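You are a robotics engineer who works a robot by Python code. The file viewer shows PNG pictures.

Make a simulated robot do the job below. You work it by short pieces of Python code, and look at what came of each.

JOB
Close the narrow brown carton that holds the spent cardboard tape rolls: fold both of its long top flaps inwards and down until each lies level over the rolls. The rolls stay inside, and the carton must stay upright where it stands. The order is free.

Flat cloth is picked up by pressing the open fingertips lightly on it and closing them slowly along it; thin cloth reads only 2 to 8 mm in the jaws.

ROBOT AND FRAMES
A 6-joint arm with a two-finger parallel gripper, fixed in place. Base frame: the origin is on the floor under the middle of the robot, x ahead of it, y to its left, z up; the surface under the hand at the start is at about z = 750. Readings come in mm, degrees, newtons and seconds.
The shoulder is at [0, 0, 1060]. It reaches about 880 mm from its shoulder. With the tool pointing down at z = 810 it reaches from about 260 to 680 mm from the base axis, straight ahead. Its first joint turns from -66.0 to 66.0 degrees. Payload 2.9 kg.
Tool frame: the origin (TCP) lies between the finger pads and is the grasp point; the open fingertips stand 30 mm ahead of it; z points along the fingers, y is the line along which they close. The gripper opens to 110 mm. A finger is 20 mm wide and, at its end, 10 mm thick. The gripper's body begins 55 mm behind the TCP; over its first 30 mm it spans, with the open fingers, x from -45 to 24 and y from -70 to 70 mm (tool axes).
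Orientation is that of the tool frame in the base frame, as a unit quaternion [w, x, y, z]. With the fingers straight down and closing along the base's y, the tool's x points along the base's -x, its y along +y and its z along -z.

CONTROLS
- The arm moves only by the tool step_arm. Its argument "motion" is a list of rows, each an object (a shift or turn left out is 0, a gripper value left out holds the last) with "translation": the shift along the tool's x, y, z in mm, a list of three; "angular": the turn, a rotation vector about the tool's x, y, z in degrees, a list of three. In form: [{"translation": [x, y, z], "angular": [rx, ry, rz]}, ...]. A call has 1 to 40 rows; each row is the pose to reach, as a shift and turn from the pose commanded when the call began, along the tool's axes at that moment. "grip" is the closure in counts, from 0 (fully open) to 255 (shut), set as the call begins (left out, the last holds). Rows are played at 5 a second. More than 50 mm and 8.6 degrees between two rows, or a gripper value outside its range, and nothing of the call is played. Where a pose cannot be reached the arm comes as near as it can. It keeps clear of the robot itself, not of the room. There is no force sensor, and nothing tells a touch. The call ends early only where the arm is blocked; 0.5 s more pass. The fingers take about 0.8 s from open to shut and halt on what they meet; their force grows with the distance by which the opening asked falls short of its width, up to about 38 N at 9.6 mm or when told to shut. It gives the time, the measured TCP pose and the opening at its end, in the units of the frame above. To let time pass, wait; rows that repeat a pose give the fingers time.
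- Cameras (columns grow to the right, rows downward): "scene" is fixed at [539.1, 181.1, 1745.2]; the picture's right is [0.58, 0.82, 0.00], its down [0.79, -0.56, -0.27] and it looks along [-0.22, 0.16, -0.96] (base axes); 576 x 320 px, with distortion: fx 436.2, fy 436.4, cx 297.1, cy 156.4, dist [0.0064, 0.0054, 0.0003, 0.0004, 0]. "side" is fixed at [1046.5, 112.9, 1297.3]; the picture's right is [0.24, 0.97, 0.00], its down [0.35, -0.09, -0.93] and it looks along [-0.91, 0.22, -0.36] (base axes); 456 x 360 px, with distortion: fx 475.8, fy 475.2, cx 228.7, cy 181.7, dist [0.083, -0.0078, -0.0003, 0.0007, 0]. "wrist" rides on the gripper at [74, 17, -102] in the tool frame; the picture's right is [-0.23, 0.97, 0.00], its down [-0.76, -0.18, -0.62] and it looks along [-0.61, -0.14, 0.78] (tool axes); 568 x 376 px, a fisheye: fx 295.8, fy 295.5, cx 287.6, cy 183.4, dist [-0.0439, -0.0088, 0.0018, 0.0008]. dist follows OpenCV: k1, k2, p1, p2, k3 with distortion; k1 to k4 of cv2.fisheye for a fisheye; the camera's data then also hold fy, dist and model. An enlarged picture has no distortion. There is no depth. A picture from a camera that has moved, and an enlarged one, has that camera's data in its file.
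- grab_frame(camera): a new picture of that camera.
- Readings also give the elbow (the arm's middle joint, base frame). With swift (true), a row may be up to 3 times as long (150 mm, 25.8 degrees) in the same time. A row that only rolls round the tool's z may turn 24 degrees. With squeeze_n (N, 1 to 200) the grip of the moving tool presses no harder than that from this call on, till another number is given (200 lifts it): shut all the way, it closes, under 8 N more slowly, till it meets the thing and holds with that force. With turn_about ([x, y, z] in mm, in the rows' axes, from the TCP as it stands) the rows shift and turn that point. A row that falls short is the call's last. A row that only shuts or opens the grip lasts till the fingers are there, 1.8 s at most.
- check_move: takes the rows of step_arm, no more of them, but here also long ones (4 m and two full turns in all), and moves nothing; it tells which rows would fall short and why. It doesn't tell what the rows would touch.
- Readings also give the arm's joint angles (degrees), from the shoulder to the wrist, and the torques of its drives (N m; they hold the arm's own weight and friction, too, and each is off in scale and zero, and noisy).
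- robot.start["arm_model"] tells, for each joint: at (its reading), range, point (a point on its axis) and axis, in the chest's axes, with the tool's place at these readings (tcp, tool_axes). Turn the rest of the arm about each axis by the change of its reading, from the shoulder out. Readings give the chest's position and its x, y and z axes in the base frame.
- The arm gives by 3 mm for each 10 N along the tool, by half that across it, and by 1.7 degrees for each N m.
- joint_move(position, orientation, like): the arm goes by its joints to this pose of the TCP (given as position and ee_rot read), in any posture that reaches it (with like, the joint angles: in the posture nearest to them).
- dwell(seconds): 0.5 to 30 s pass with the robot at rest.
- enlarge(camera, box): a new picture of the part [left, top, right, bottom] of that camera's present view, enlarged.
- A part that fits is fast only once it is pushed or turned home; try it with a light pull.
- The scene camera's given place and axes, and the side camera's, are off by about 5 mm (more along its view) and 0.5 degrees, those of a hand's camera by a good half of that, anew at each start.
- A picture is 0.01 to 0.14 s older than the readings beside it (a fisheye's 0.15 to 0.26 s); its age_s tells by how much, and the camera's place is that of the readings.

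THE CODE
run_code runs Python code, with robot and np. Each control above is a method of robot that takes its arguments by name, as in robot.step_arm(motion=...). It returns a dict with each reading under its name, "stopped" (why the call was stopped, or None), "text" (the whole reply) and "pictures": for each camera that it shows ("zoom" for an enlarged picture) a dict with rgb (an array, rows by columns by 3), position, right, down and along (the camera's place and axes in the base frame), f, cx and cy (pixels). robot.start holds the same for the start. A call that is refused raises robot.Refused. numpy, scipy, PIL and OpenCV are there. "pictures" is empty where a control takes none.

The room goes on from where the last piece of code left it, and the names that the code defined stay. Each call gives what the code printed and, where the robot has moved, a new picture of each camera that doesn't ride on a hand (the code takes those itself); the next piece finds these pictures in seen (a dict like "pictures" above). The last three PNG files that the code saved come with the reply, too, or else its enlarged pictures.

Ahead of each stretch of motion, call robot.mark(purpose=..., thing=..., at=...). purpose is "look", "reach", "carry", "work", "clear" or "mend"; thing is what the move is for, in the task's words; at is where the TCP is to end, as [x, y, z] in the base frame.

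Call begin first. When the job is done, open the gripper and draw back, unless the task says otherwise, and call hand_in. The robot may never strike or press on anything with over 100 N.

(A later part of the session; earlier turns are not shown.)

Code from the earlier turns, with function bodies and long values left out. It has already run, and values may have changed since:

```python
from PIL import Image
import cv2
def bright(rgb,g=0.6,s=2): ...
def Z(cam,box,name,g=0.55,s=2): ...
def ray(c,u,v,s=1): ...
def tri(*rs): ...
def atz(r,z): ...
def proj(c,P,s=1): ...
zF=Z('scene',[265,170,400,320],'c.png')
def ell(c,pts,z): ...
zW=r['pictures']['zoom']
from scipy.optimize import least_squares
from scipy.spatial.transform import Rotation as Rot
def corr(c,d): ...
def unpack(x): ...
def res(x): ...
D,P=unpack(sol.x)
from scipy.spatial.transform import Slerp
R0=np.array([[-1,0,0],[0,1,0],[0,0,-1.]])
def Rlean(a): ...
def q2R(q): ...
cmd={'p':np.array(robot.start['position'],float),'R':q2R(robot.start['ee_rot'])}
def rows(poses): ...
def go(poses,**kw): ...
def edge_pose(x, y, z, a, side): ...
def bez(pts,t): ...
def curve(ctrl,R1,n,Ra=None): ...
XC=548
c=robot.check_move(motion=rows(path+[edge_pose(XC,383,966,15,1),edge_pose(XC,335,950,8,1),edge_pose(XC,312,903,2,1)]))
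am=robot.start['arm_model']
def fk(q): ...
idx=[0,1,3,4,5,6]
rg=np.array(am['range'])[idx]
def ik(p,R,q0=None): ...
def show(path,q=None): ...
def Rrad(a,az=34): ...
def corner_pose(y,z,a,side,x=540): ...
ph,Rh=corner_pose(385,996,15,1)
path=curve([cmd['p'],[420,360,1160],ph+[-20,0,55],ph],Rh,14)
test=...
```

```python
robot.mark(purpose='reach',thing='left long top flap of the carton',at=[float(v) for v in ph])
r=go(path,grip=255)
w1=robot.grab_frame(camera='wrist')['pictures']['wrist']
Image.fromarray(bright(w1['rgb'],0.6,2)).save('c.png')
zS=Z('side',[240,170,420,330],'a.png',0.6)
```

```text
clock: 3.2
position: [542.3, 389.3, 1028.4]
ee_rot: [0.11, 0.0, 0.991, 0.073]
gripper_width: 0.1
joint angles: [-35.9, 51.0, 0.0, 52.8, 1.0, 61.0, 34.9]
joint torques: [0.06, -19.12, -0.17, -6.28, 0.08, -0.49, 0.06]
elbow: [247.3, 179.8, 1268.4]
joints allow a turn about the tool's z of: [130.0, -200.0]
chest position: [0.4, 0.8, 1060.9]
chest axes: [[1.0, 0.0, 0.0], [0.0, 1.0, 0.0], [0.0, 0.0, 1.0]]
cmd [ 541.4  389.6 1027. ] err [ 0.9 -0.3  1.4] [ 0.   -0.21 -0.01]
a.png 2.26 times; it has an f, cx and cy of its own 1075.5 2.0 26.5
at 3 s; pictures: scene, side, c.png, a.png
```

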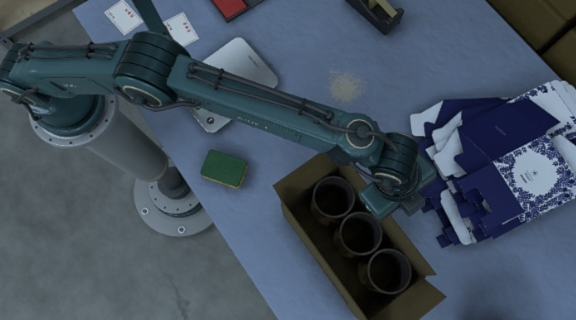

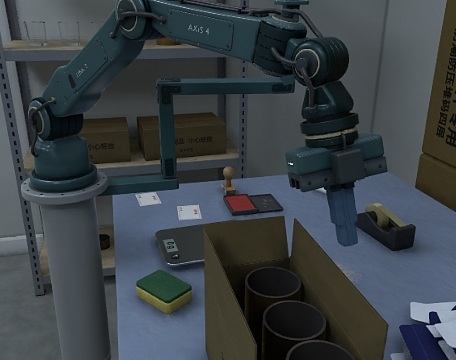

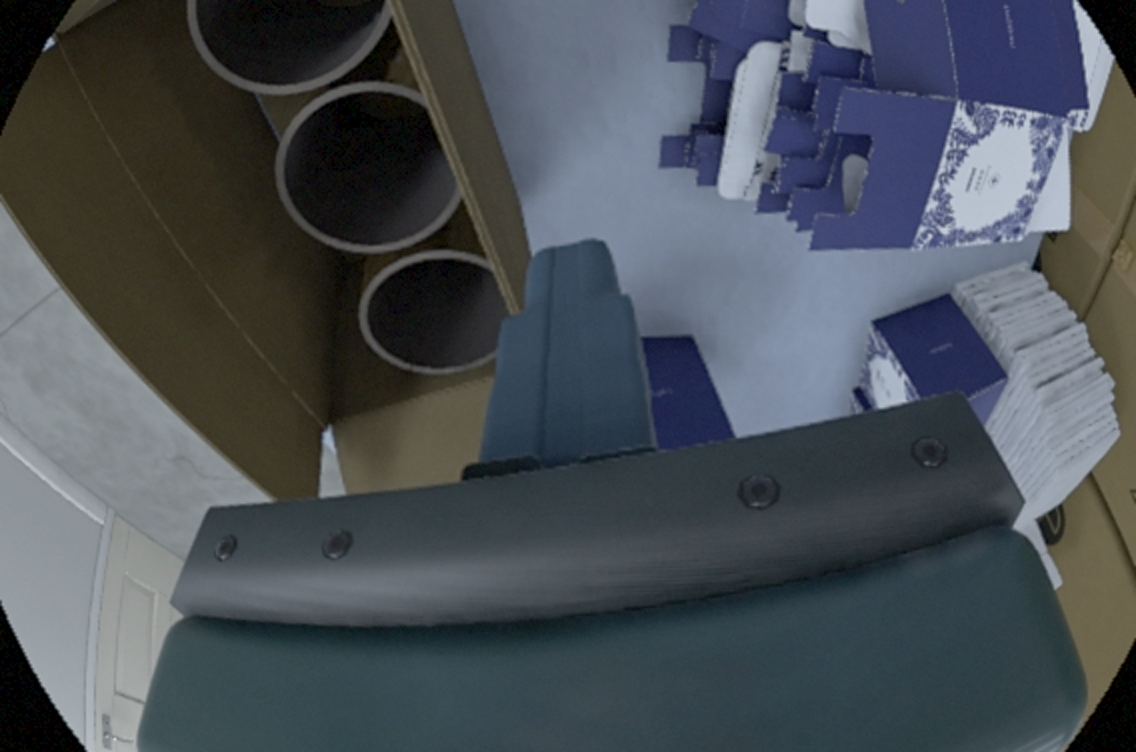

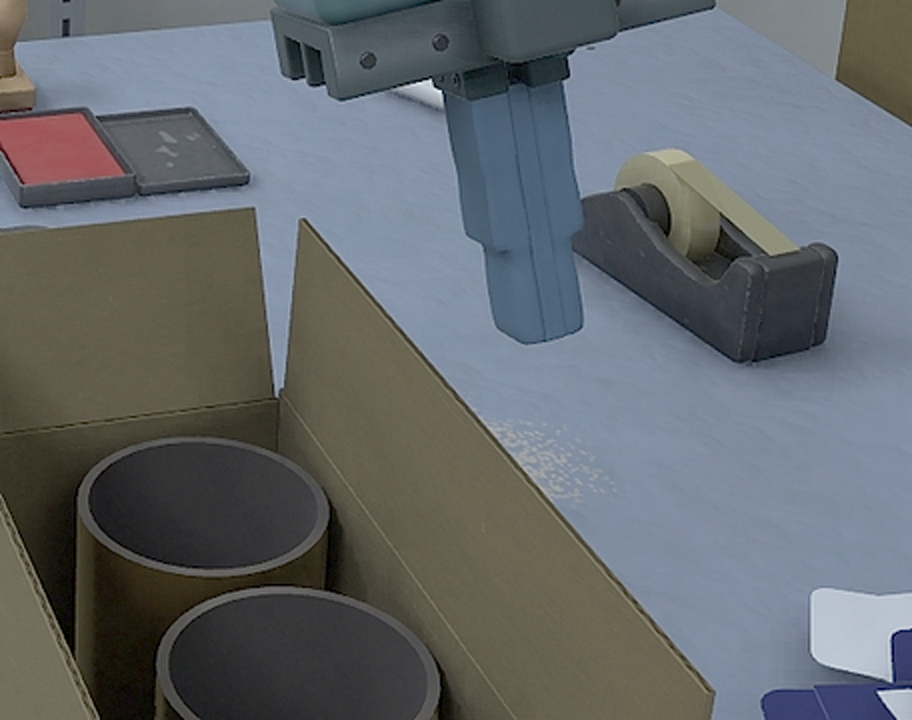

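```python
def wcorr(pic,Rtool):
    Q=Rtool@R0.T
    return corr(pic,np.r_[Q@D['w'][:3],Q@D['w'][3:]])
def line(im,c,a,b,s,col=(255,0,0),n=20):
    for t in np.linspace(0,1,n):
        u,v=proj(c,(1-t)*np.array(a,float)+t*np.array(b,float),s)
        if abs(u)<5000 and abs(v)<5000: cv2.circle(im,(int(round(u)),int(round(v))),1,col,-1)
def overlay(pic,c,name,s=2,tp=-2.4,tm=1,g=0.6,r=None):
    im=bright(pic['rgb'],g,s)
    for y,sg,th in ((369.5,-1,tp),(231.5,1,tm)):
        line(im,c,(416,y,910),(680,y,910),s,(0,255,0))
        yy=y+sg*67.5*np.sin(np.radians(th));zz=910+67.5*np.cos(np.radians(th))
        line(im,c,(419,yy,zz),(677.5,yy,zz),s)
    if r is not None:
        Rt=q2R(r['ee_rot'])
        for a in (-9.3,9.3):
            line(im,c,r['position']+Rt@[a,-10,30],r['position']+Rt@[a,10,30],s,(255,255,0),5)
    Image.fromarray(im).save(name)
overlay(w1,wcorr(w1,q2R(r['ee_rot'])),'c.png',r=r)
overlay(zS,corr(zS,D['sd']),'a.png',r=r)
```

```text
at 3 s; pictures: c.png, a.png
```

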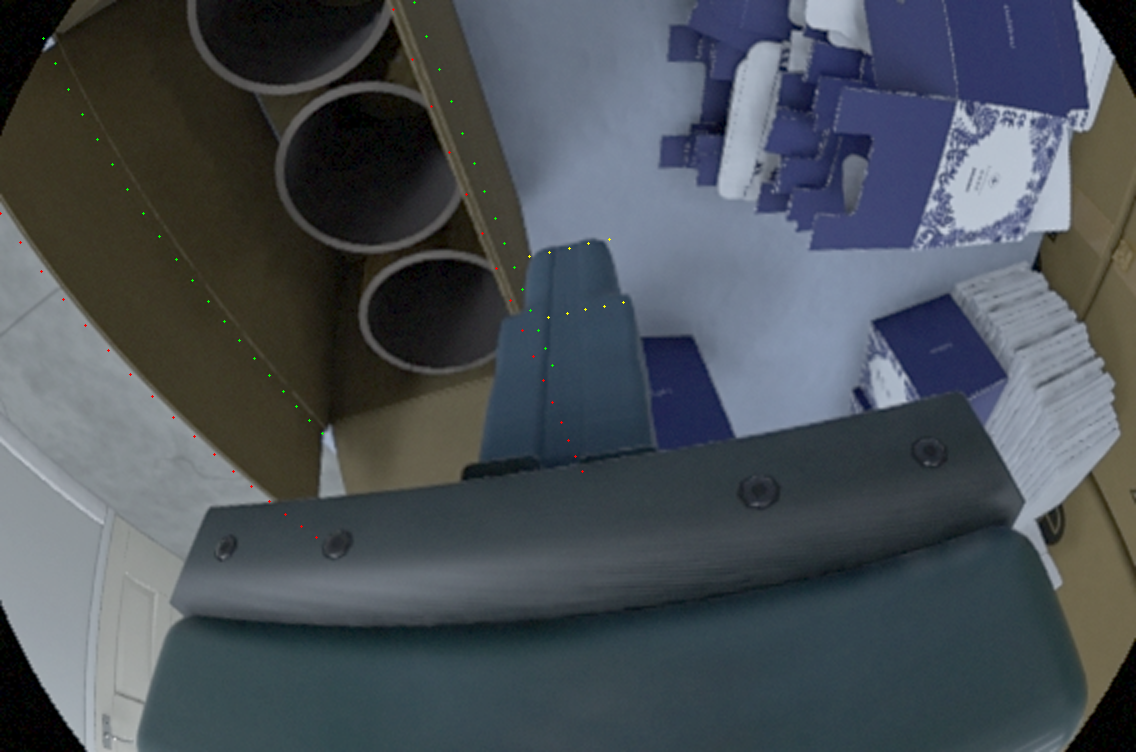

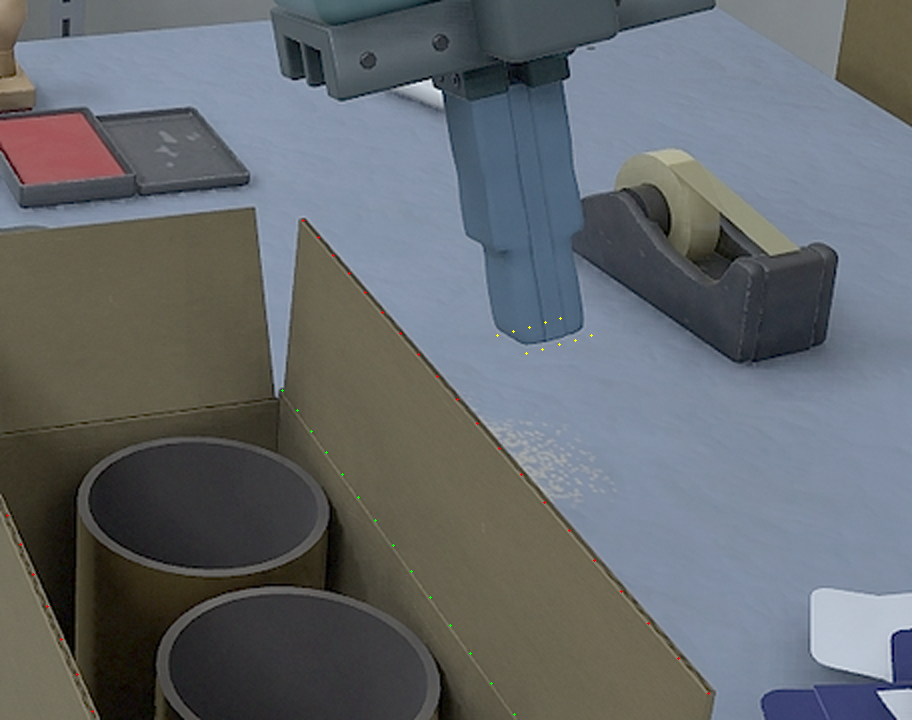

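```python
HP=(369.8,908.);HM=(231.5,908.)
def arc(th,side,r=None,lean=None):
    H=HP if side>0 else HM
    t=np.radians(th); f=np.clip(th/90,0,1)
    r=59-9*f if r is None else r
    lean=(15*(1-f) if side>0 else 0) if lean is None else lean
    return corner_pose(H[0]-side*(r*np.sin(t)-2.5*np.cos(t)),H[1]+r*np.cos(t)+2.5*np.sin(t),lean,side)
ref_sc=seen['scene'];ref_sd=seen['side']
path=[corner_pose(384.5,989,15,1),corner_pose(383,978,15,1),corner_pose(380,970,15,1),corner_pose(376,967,15,1)]+[arc(t,1) for t in (1,6,12,18,24,30)]
robot.mark(purpose='work',thing='left long top flap of the carton',at=[float(v) for v in path[-1][0]])
r=go(path)
def look(r,tp,tm):
    w=robot.grab_frame(camera='wrist')['pictures']['wrist']
    overlay(w,wcorr(w,q2R(r['ee_rot'])),'c.png',tp=tp,tm=tm,r=r)
    z=robot.enlarge(camera='side',box=[195,200,395,360])['pictures']['zoom']
    overlay(z,corr(z,D['sd']),'a.png',tp=tp,tm=tm,r=r)
    z2=robot.enlarge(camera='scene',box=[260,135,460,320])['pictures']['zoom']
    overlay(z2,corr(z2,D['sc']),'b.png',tp=tp,tm=tm,r=r)
    return w,z,z2
L=look(r,30,1)
```

```text
clock: 5.5
position: [544.4, 349.1, 990.6]
ee_rot: [0.072, -0.002, 0.996, 0.051]
gripper_width: 0.1
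joint angles: [-32.5, 51.8, 0.0, 57.6, -1.0, 60.4, 33.2]
joint torques: [0.14, -17.71, -0.05, -6.48, 0.38, -0.26, -0.06]
elbow: [260.7, 166.6, 1265.4]
joints allow a turn about the tool's z of: [140.0, -200.0]
chest position: [0.4, 0.8, 1060.9]
chest axes: [[1.0, 0.0, 0.0], [0.0, 1.0, 0.0], [0.0, 0.0, 1.0]]
cmd [543.7 350.  988.3] err [ 0.7 -0.9  2.3] [0.24 0.02 0.25]
at 6 s; pictures: scene, side, c.png, a.png, b.png
```

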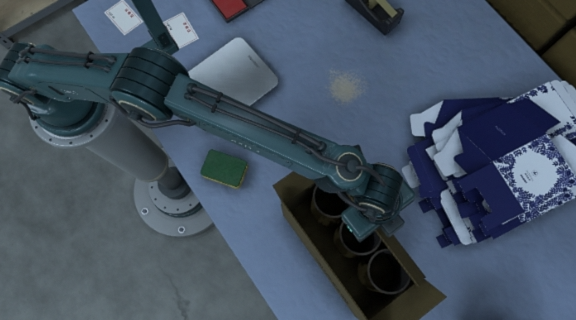

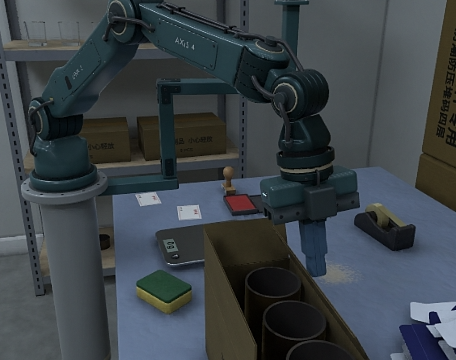

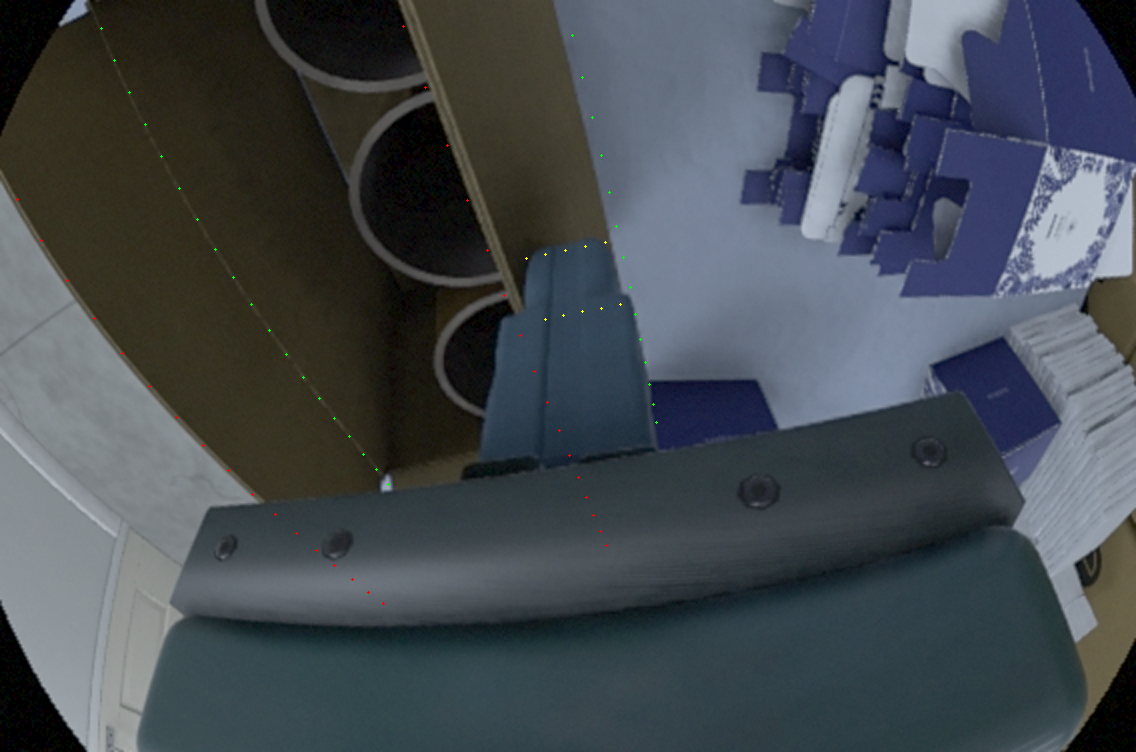

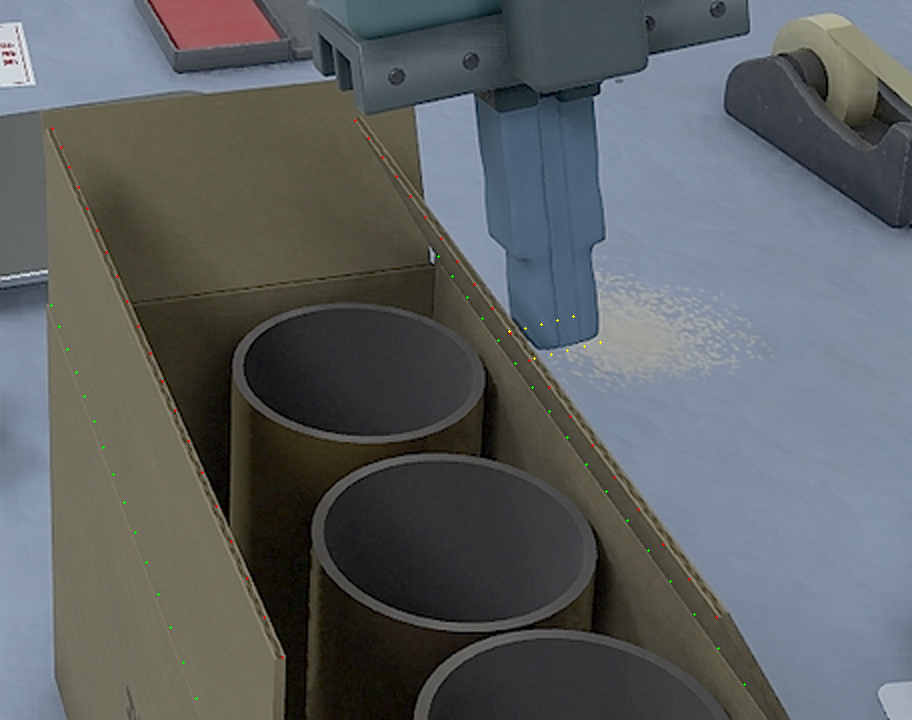

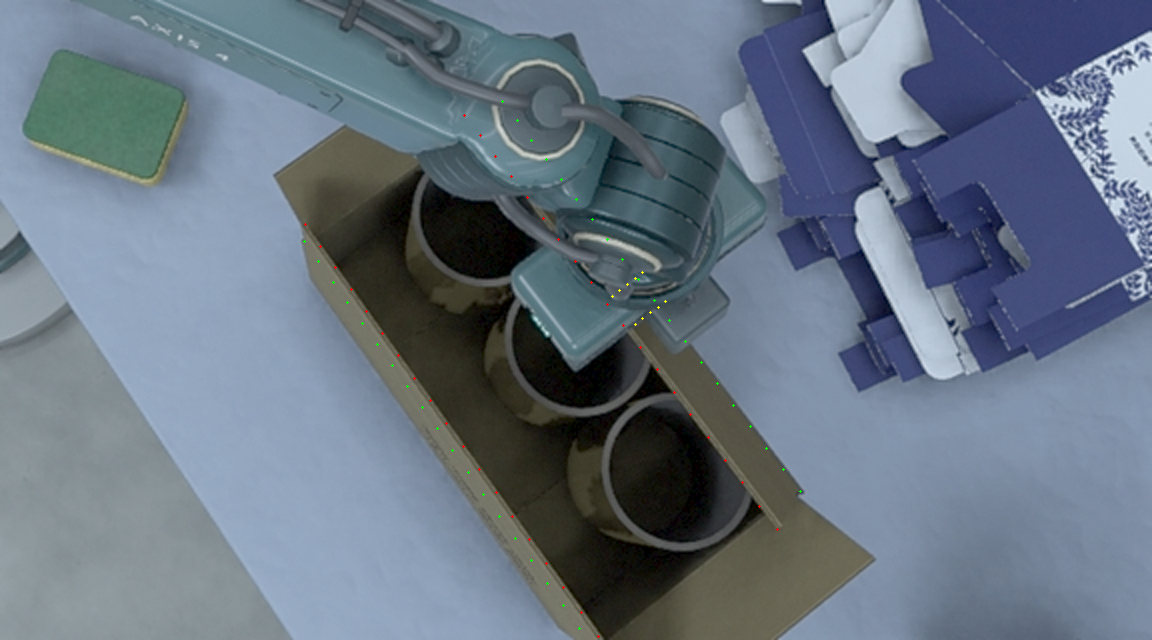

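```python
path=[arc(t,1) for t in (35,43,52,61,70,78,85,90,94,96)]
robot.mark(purpose='work',thing='left long top flap of the carton',at=[float(v) for v in path[-1][0]])
r=go(path)
L=look(r,94,1)
```

```text
clock: 7.8
position: [549.2, 329.0, 935.6]
ee_rot: [0.001, 0.001, 1.0, 0.0]
gripper_width: 0.1
joint angles: [-30.9, 60.7, 0.0, 48.8, 0.0, 70.4, 30.9]
joint torques: [0.17, -18.58, -0.12, -5.36, 0.09, -0.24, 0.06]
elbow: [288.3, 170.2, 1214.1]
joints allow a turn about the tool's z of: [140.0, -200.0]
chest position: [0.4, 0.8, 1060.9]
chest axes: [[1.0, 0.0, 0.0], [0.0, 1.0, 0.0], [0.0, 0.0, 1.0]]
cmd [548.  328.8 934.3] err [1.2 0.2 1.3] [ 0.   -0.11 -0.11]
at 8 s; pictures: scene, side, c.png, a.png, b.png
```

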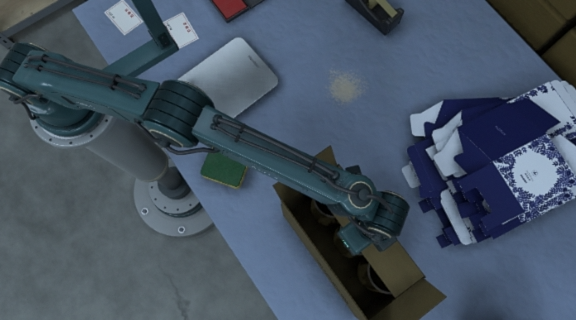

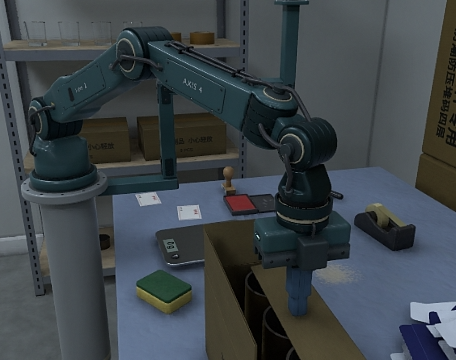

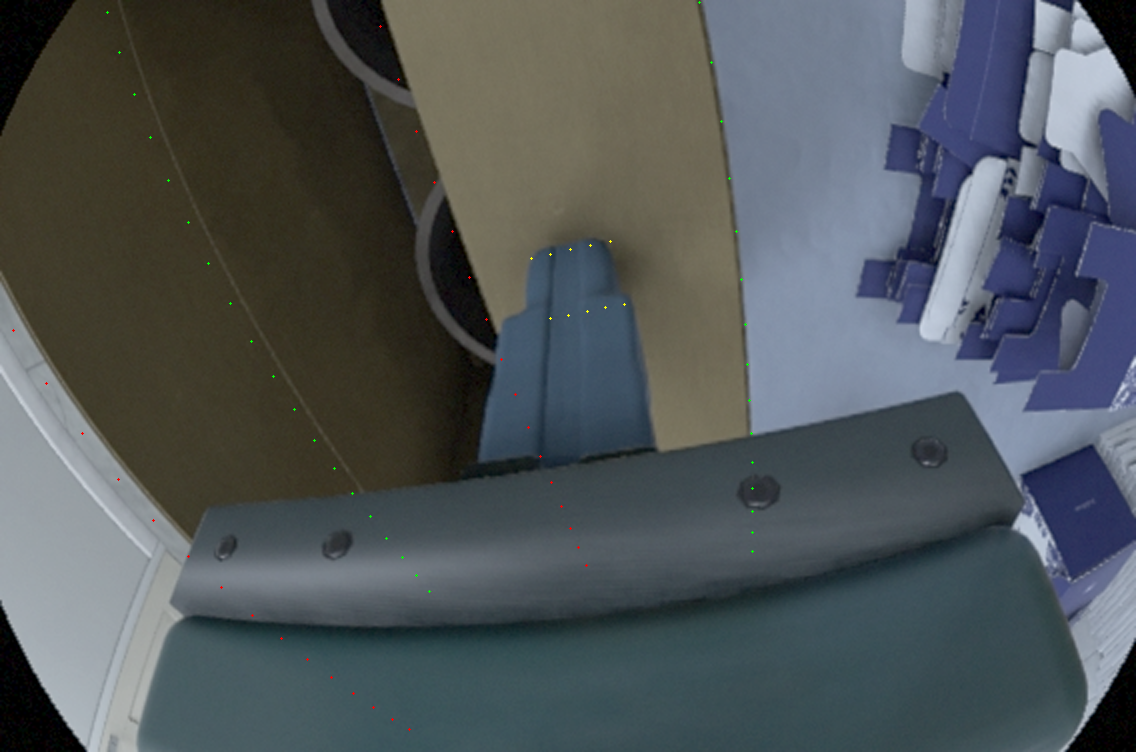

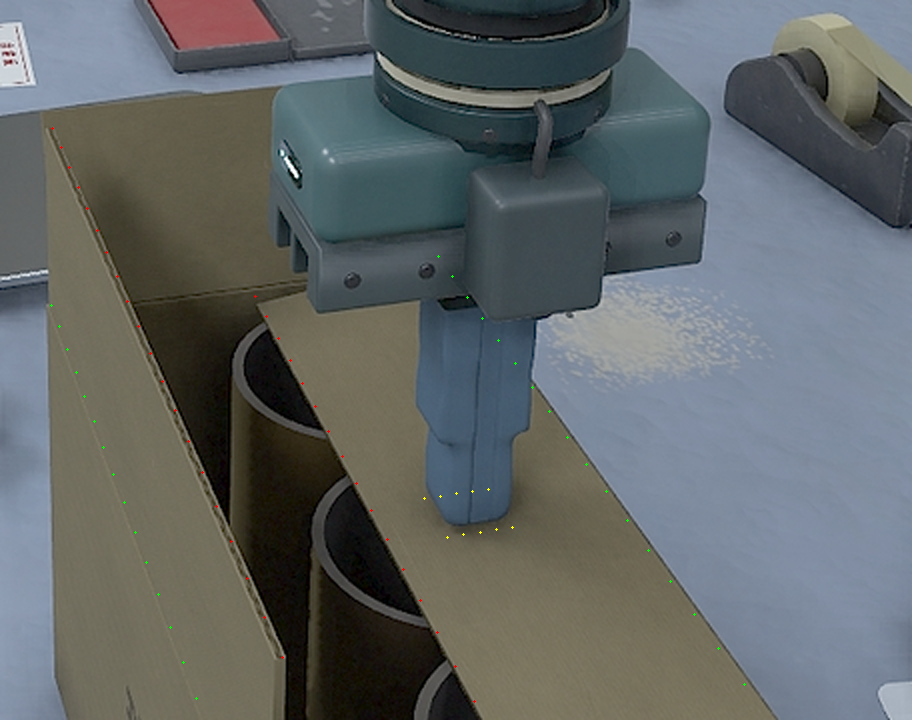

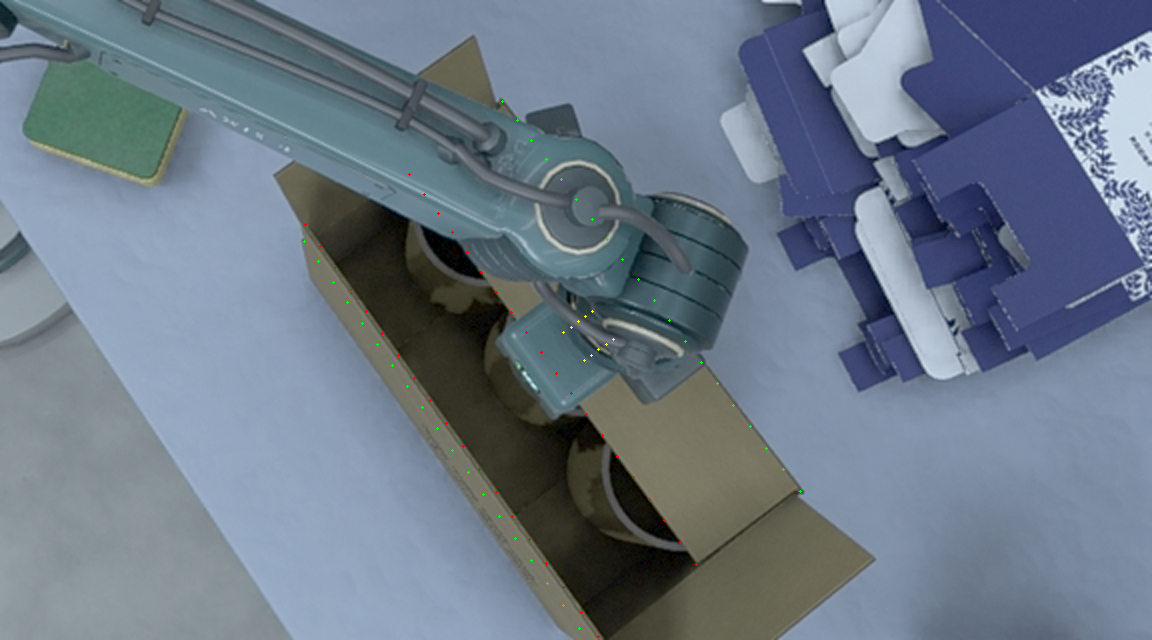

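```python
za=Z('side',[225,245,301,305],'a.png',0.55)
zb=Z('scene',[350,250,446,304],'b.png',0.55)
zc=Z('side',[255,300,331,360],'c.png',0.55)
```

```text
a.png 6.02 times; it has an f, cx and cy of its own 2864.6 22.1 -380.3
b.png 5.93 times; it has an f, cx and cy of its own 2585.3 -309.3 -553.5
c.png 6.05 times; it has an f, cx and cy of its own 2876.8 -157.1 -708.9
at 8 s; pictures: a.png, b.png, c.png
```

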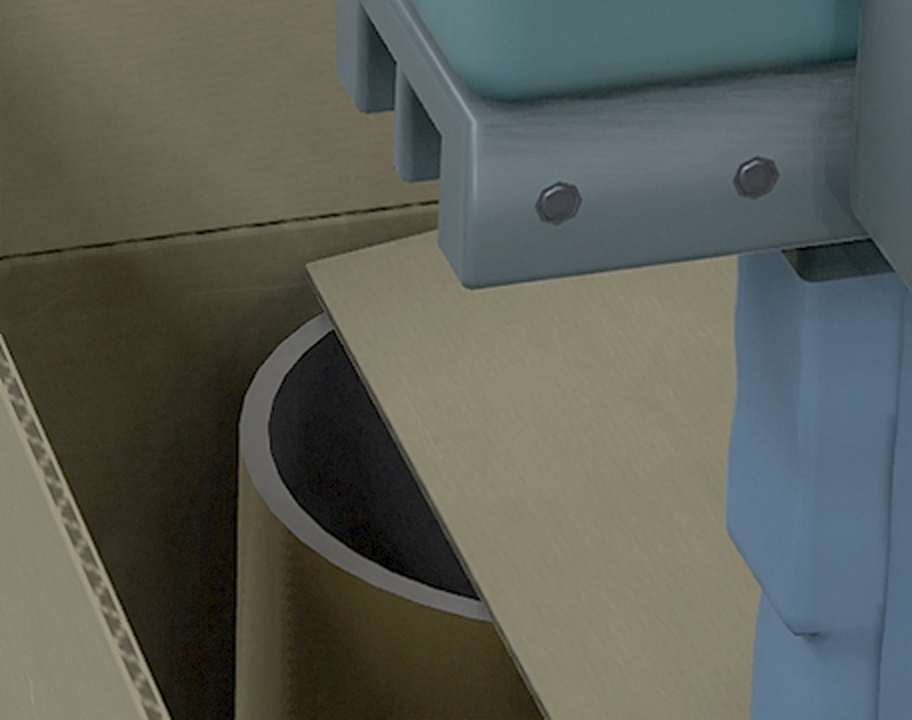

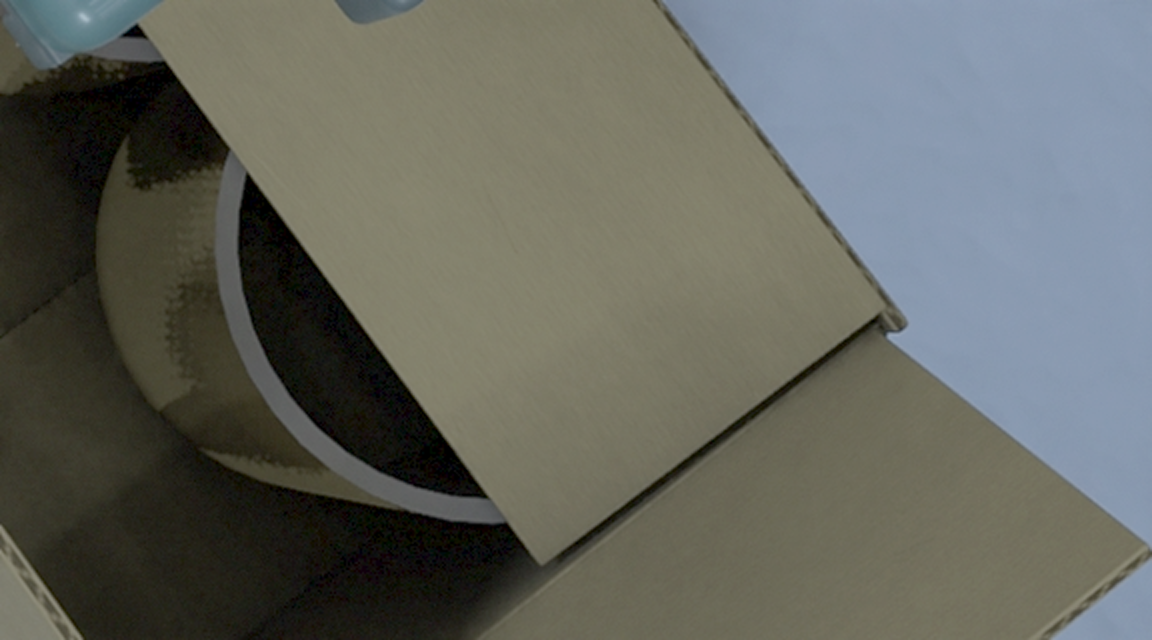

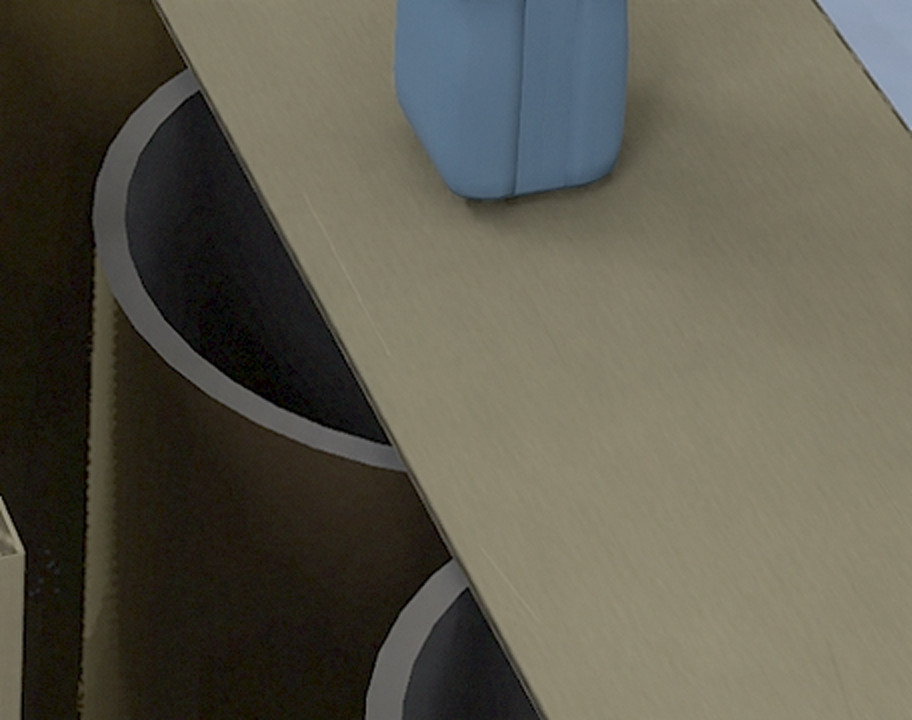

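```python
def atx(r,x):
    o,d=r; return (o+d*(x-o[0])/d[0]).round(1)
print('tip corner top face',atx(ray(corr(za,D['sd']),306,264,2),419))
ph2,Rh2=corner_pose(220,992,0,-1)
path=curve([cmd['p'],cmd['p']+[0,0,95],[548,250,1065],ph2],Rh2,11)
for p,R in path: print((p+[0,0,-30]).round(0))
print(robot.check_move(motion=rows(path))['text'])
```

```text
tip corner top face [419.  303.1 901.9]
[548. 329. 911.]
[548. 327. 928.]
[548. 322. 950.]
[548. 311. 973.]
[548. 294. 993.]
[ 548.  274. 1005.]
[ 548.  254. 1010.]
[ 548.  236. 1007.]
[ 548.  222. 1001.]
[548. 214. 994.]
[548. 211. 991.]
every row is in reach
at 8 s; pictures: scene, side
```

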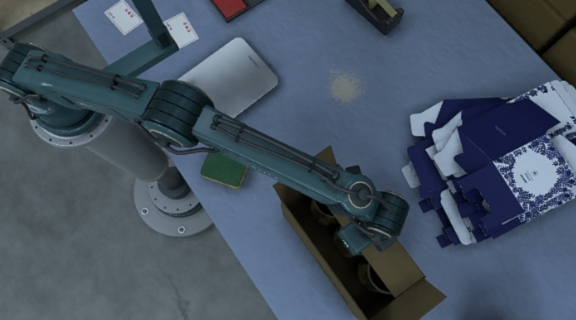

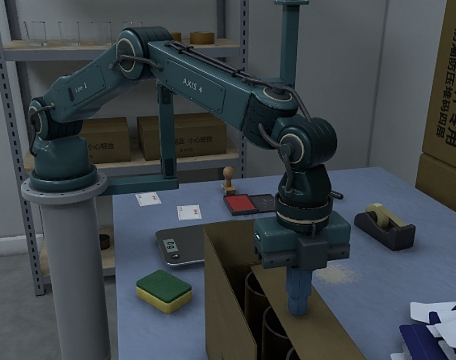

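```python
robot.mark(purpose='reach',thing='right long top flap of the carton',at=[float(v) for v in ph2])
r=go(path)
L=look(r,90,1)
```

```text
clock: 10.5
position: [546.5, 211.1, 1022.5]
ee_rot: [0.001, 0.001, 1.0, 0.0]
gripper_width: 0.1
joint angles: [-21.0, 45.3, 0.0, 63.7, 0.0, 70.9, 21.0]
joint torques: [-0.05, -17.48, -0.01, -6.01, 0.27, -0.16, -0.06]
elbow: [264.0, 101.1, 1299.1]
joints allow a turn about the tool's z of: [150.0, -190.0]
chest position: [0.4, 0.8, 1060.9]
chest axes: [[1.0, 0.0, 0.0], [0.0, 1.0, 0.0], [0.0, 0.0, 1.0]]
cmd [ 548.  211. 1021.] err [-1.5  0.1  1.5] [ 0.   -0.11 -0.11]
at 10 s; pictures: scene, side, c.png, a.png, b.png
```

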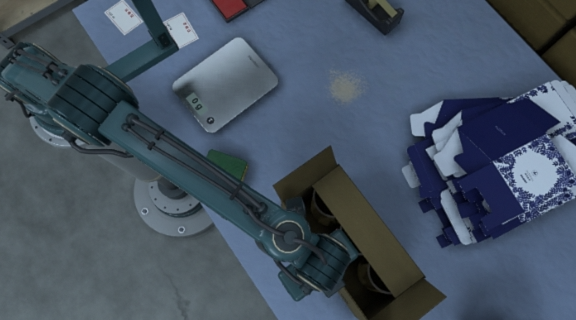

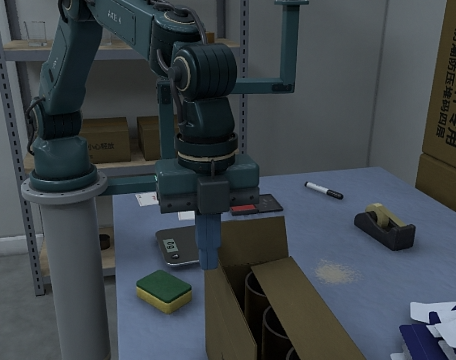

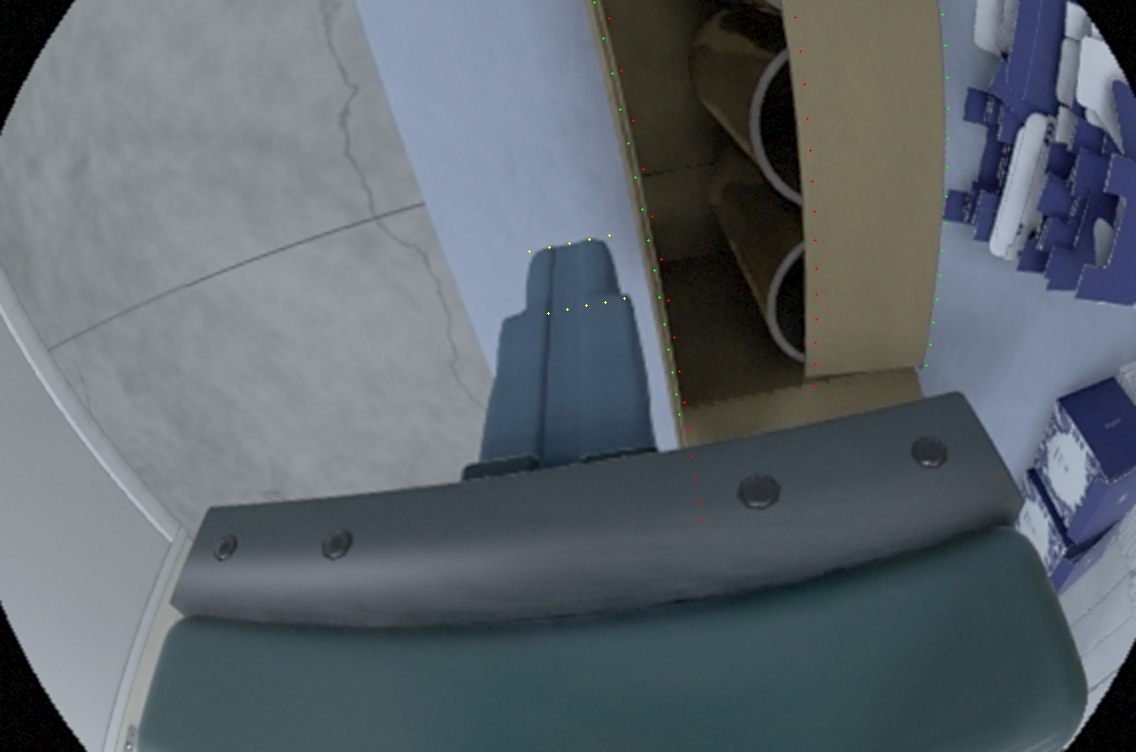

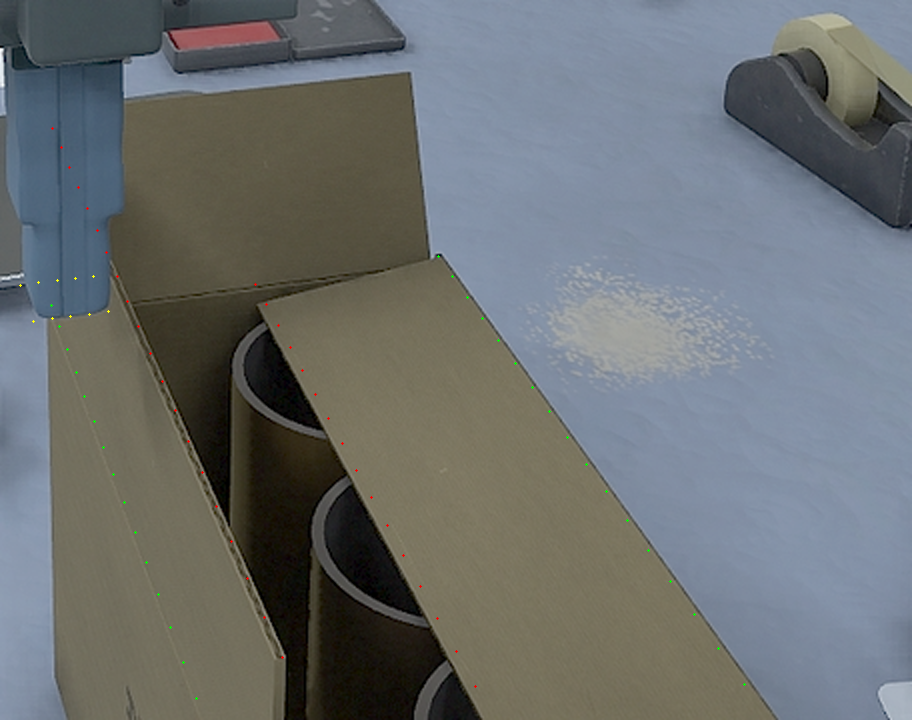

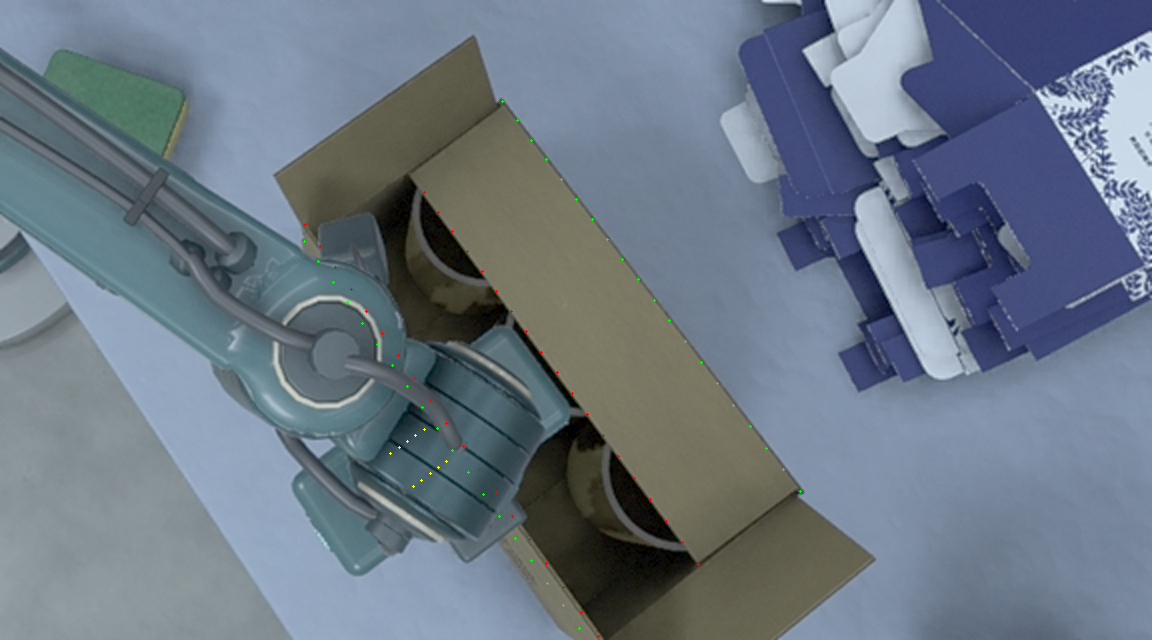

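```python
za=Z('side',[230,232,306,292],'a.png',0.55)
zb=Z('scene',[285,155,381,209],'b.png',0.55)
```

```text
a.png 6.01 times; it has an f, cx and cy of its own 2860.7 -7.5 -301.7
b.png 5.93 times; it has an f, cx and cy of its own 2585.3 75.3 8.2
at 10 s; pictures: a.png, b.png
```

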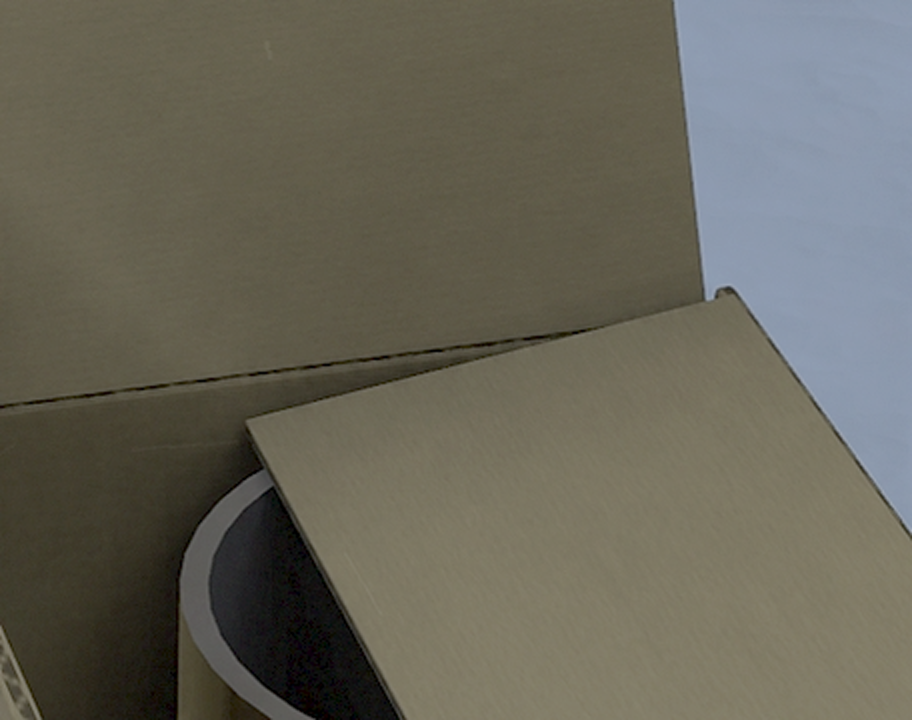

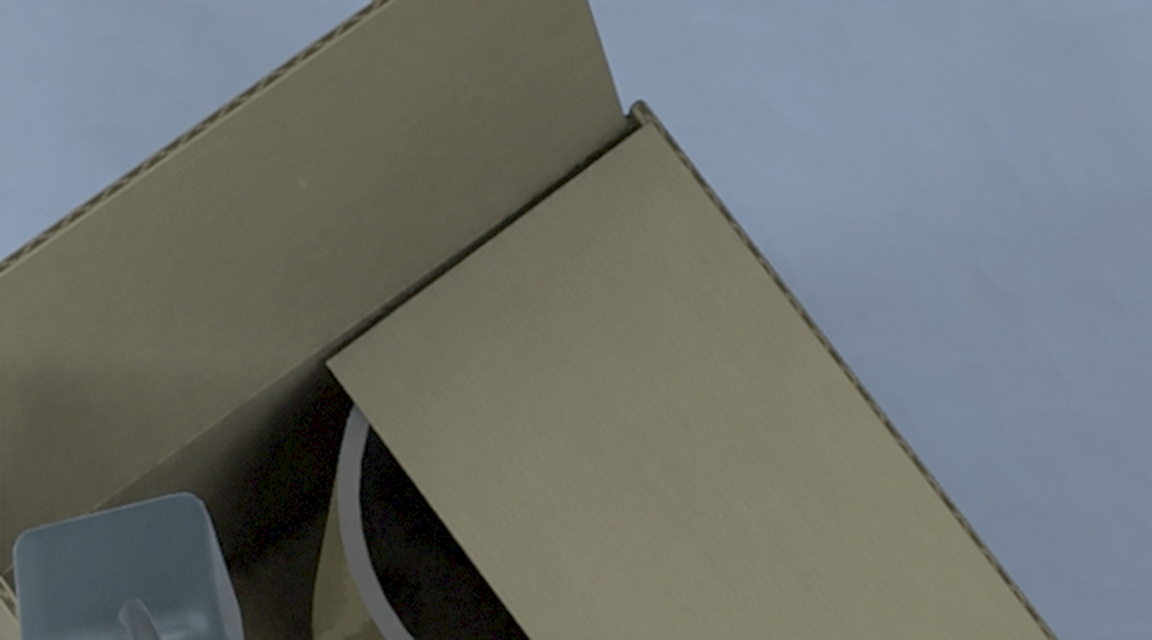

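```python
a=tri(ray(corr(za,D['sd']),246,421,2),ray(corr(zb,D['sc']),327,362,2));b=tri(ray(corr(za,D['sd']),735,294,2),ray(corr(zb,D['sc']),651,123,2))
print(a,b,np.degrees(np.arctan2(a[0][2]-b[0][2],b[0][1]-a[0][1])))
print(atx(ray(corr(za,D['sd']),0,406,2),415.8),atx(ray(corr(za,D['sd']),590,329,2),415.8))
```

```text
(array([419.2, 302.8, 901.9]), [0.1, 0.1]) (array([419.3, 369.3, 911.7]), [0.3, 0.3]) -8.383248480929407
[415.8 271.  906.7] [415.8 351.  907. ]
at 10 s; pictures: none, as the robot has not moved
```

```python
cF=corr(zF,D['sc'])
print('outer',ell(cF,[(606,268),(690,178),(789,272),(700,367)],899.7),'inner',ell(cF,[(614,268),(692,186),(781,272),(700,359)],899.7))
cW=corr(zW,D['w'])
print('wrist outer',ell(cW,[(534,830),(690,711),(834,815),(675,940)],899.7),'inner',ell(cW,[(547,830),(690,722),(821,815),(675,930)],899.7))
wz=robot.enlarge(camera='wrist',box=[350,20,490,200])['pictures']['zoom']
Image.fromarray(bright(wz['rgb'],0.55,2)).save('a.png')
wzc=wcorr(wz,q2R(r['ee_rot']))
def pinch_pose(a,depth=8.,yc=336.9,x=546.5,up=0):
    # tool leaned by a degrees; tips 'depth' under the flap's top face
    R=Rlean(a); c=np.array([x,yc,906.8])
    return (c+R[:,2]*(depth-30-up),R)
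hov=pinch_pose(8,up=28)
path=curve([cmd['p'],[548,250,1065],hov[0]+[0,-8,85],hov[0]],hov[1],11)
for p,R in path: print((p+R@[0,-47,30]).round(0),(p+R@[0,47,30]).round(0))
test=path+[pinch_pose(8)]
show(test,r['joint angles'])
print(robot.check_move(motion=rows(test))['text'])
```

```text
outer (array([549.1, 324.3]), np.float64(41.5)) inner (array([549.2, 324.2]), np.float64(38.0))
wrist outer (array([545.4, 325. ]), np.float64(41.1)) inner (array([545.2, 325.1]), np.float64(37.5))
[548. 167. 994.] [548. 261. 994.]
[ 548.  175. 1000.] [ 548.  269. 1002.]
[ 548.  189. 1007.] [ 548.  283. 1010.]
[ 548.  207. 1011.] [ 548.  301. 1015.]
[ 547.  227. 1008.] [ 547.  321. 1014.]
[547. 247. 998.] [ 547.  341. 1005.]
[547. 264. 982.] [547. 358. 991.]
[547. 276. 962.] [547. 370. 972.]
[547. 284. 941.] [547. 377. 953.]
[547. 287. 926.] [547. 380. 939.]
[546. 288. 920.] [546. 381. 933.]
[ 548.  214. 1024.] [-21.  45.   0.  63.  -1.  71.  22.] 0.0
[ 548.  222. 1031.] [-22.  46.   0.  61.  -2.  73.  24.] 0.0
[ 548.  235. 1038.] [-22.  46.   0.  59.  -5.  74.  27.] 0.0
[ 548.  252. 1043.] [-23.  47.   0.  56.  -9.  75.  32.] 0.0
[ 547.  272. 1041.] [-24.  49.   0.  54. -13.  76.  37.] 0.0
[ 547.  292. 1032.] [-25.  51.   0.  51. -16.  75.  41.] 0.0
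[ 547.  308. 1016.] [-26.  53.   0.  51. -18.  73.  43.] 0.0
[547. 320. 997.] [-27.  54.   0.  51. -18.  71.  44.] 0.0
[547. 326. 977.] [-27.  56.   0.  52. -18.  68.  44.] 0.0
[547. 329. 962.] [-27.  57.   0.  53. -17.  66.  43.] 0.0
[546. 330. 956.] [-27.  57.   0.  54. -17.  65.  43.] 0.0
[546. 334. 929.] [-28.  59.   0.  55. -15.  62.  41.] 0.0
every row is in reach
at 10 s; pictures: scene, side, a.png
```

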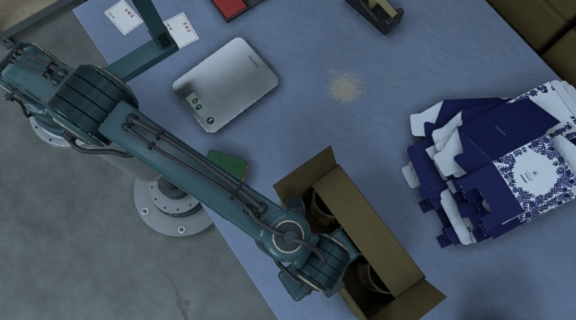

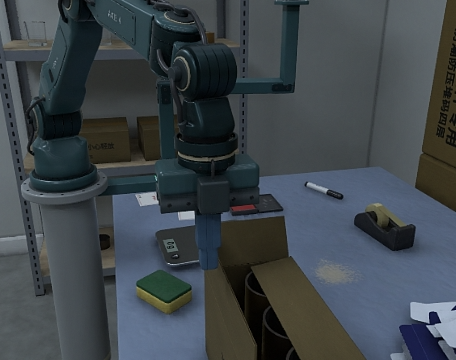

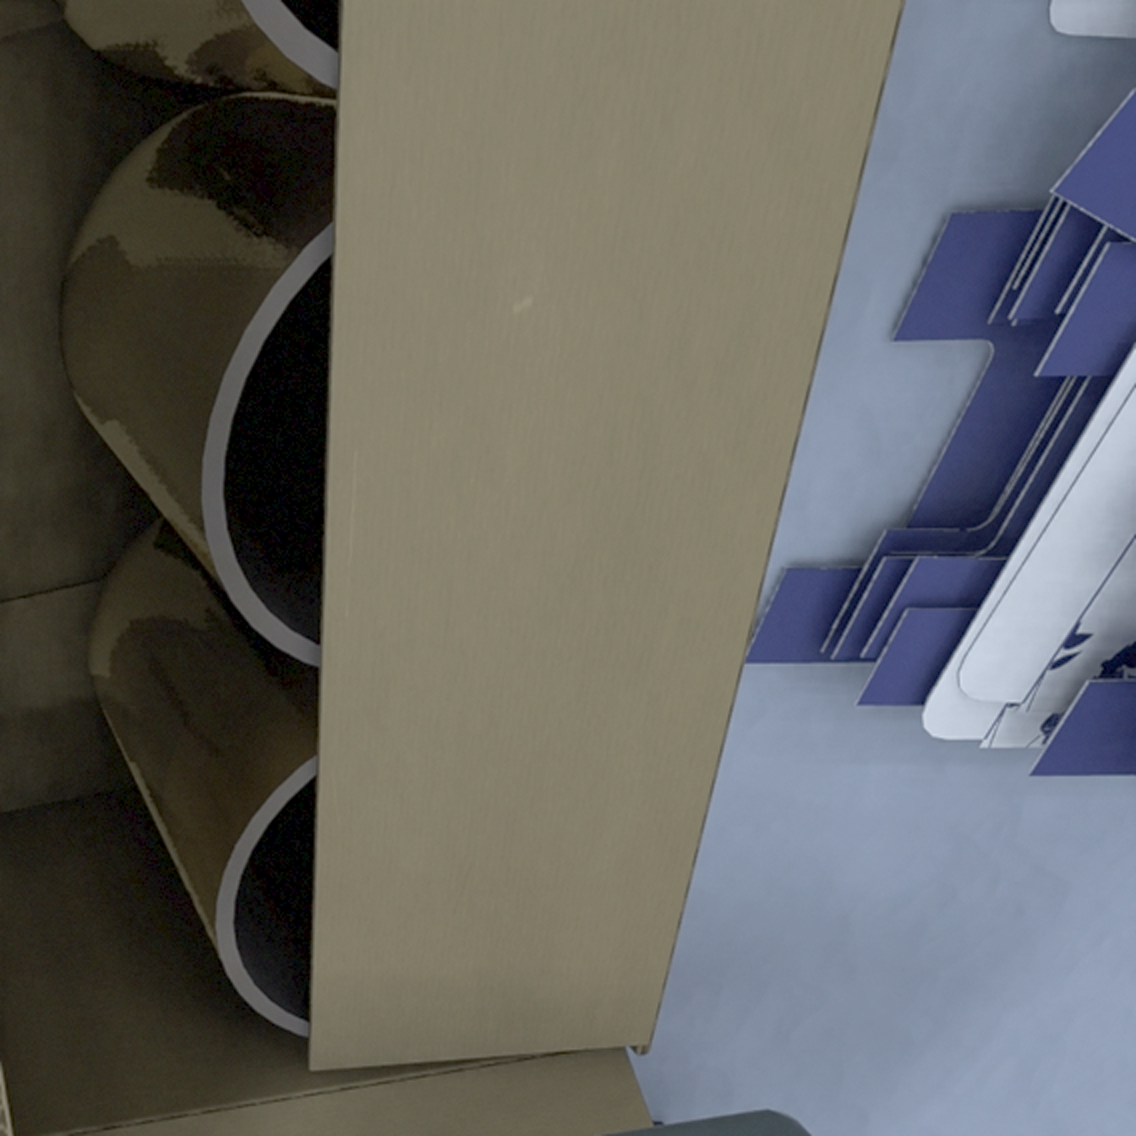

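```python
hov=pinch_pose(8,up=24,x=547.5)
path=curve([cmd['p'],[548,250,1062],hov[0]+[0,-8,85],hov[0]],hov[1],11)
robot.mark(purpose='mend',thing='left long top flap, folded 8 degrees below level',at=[float(v) for v in hov[0]])
r=go(path,grip=84)
w=robot.grab_frame(camera='wrist')['pictures']['wrist']
Image.fromarray(bright(w['rgb'],0.55,2)).save('c.png')
wz=robot.enlarge(camera='wrist',box=[160,70,280,190])['pictures']['zoom']
Image.fromarray(bright(wz['rgb'],0.55,2)).save('b.png')
za=Z('side',[245,270,359,360],'a.png',0.55)
```

```text
clock: 13.2
position: [547.5, 331.0, 952.7]
ee_rot: [0.0, 0.001, 0.998, 0.069]
gripper_width: 74.5
joint angles: [-27.3, 57.4, 0.0, 53.1, -16.9, 65.0, 43.0]
joint torques: [0.14, -18.93, -0.22, -6.29, -0.04, -0.15, 0.05]
elbow: [288.6, 147.8, 1232.5]
joints allow a turn about the tool's z of: [130.0, -210.0]
chest position: [0.4, 0.8, 1060.9]
chest axes: [[1.0, 0.0, 0.0], [0.0, 1.0, 0.0], [0.0, 0.0, 1.0]]
cmd [547.5 330.5 952.4] err [0.  0.5 0.3] [-0.09  0.01 -0.11]
a.png 4.03 times; it has an f, cx and cy of its own 1919.2 -65.0 -353.1
at 13 s; pictures: scene, side, c.png, b.png, a.png
```

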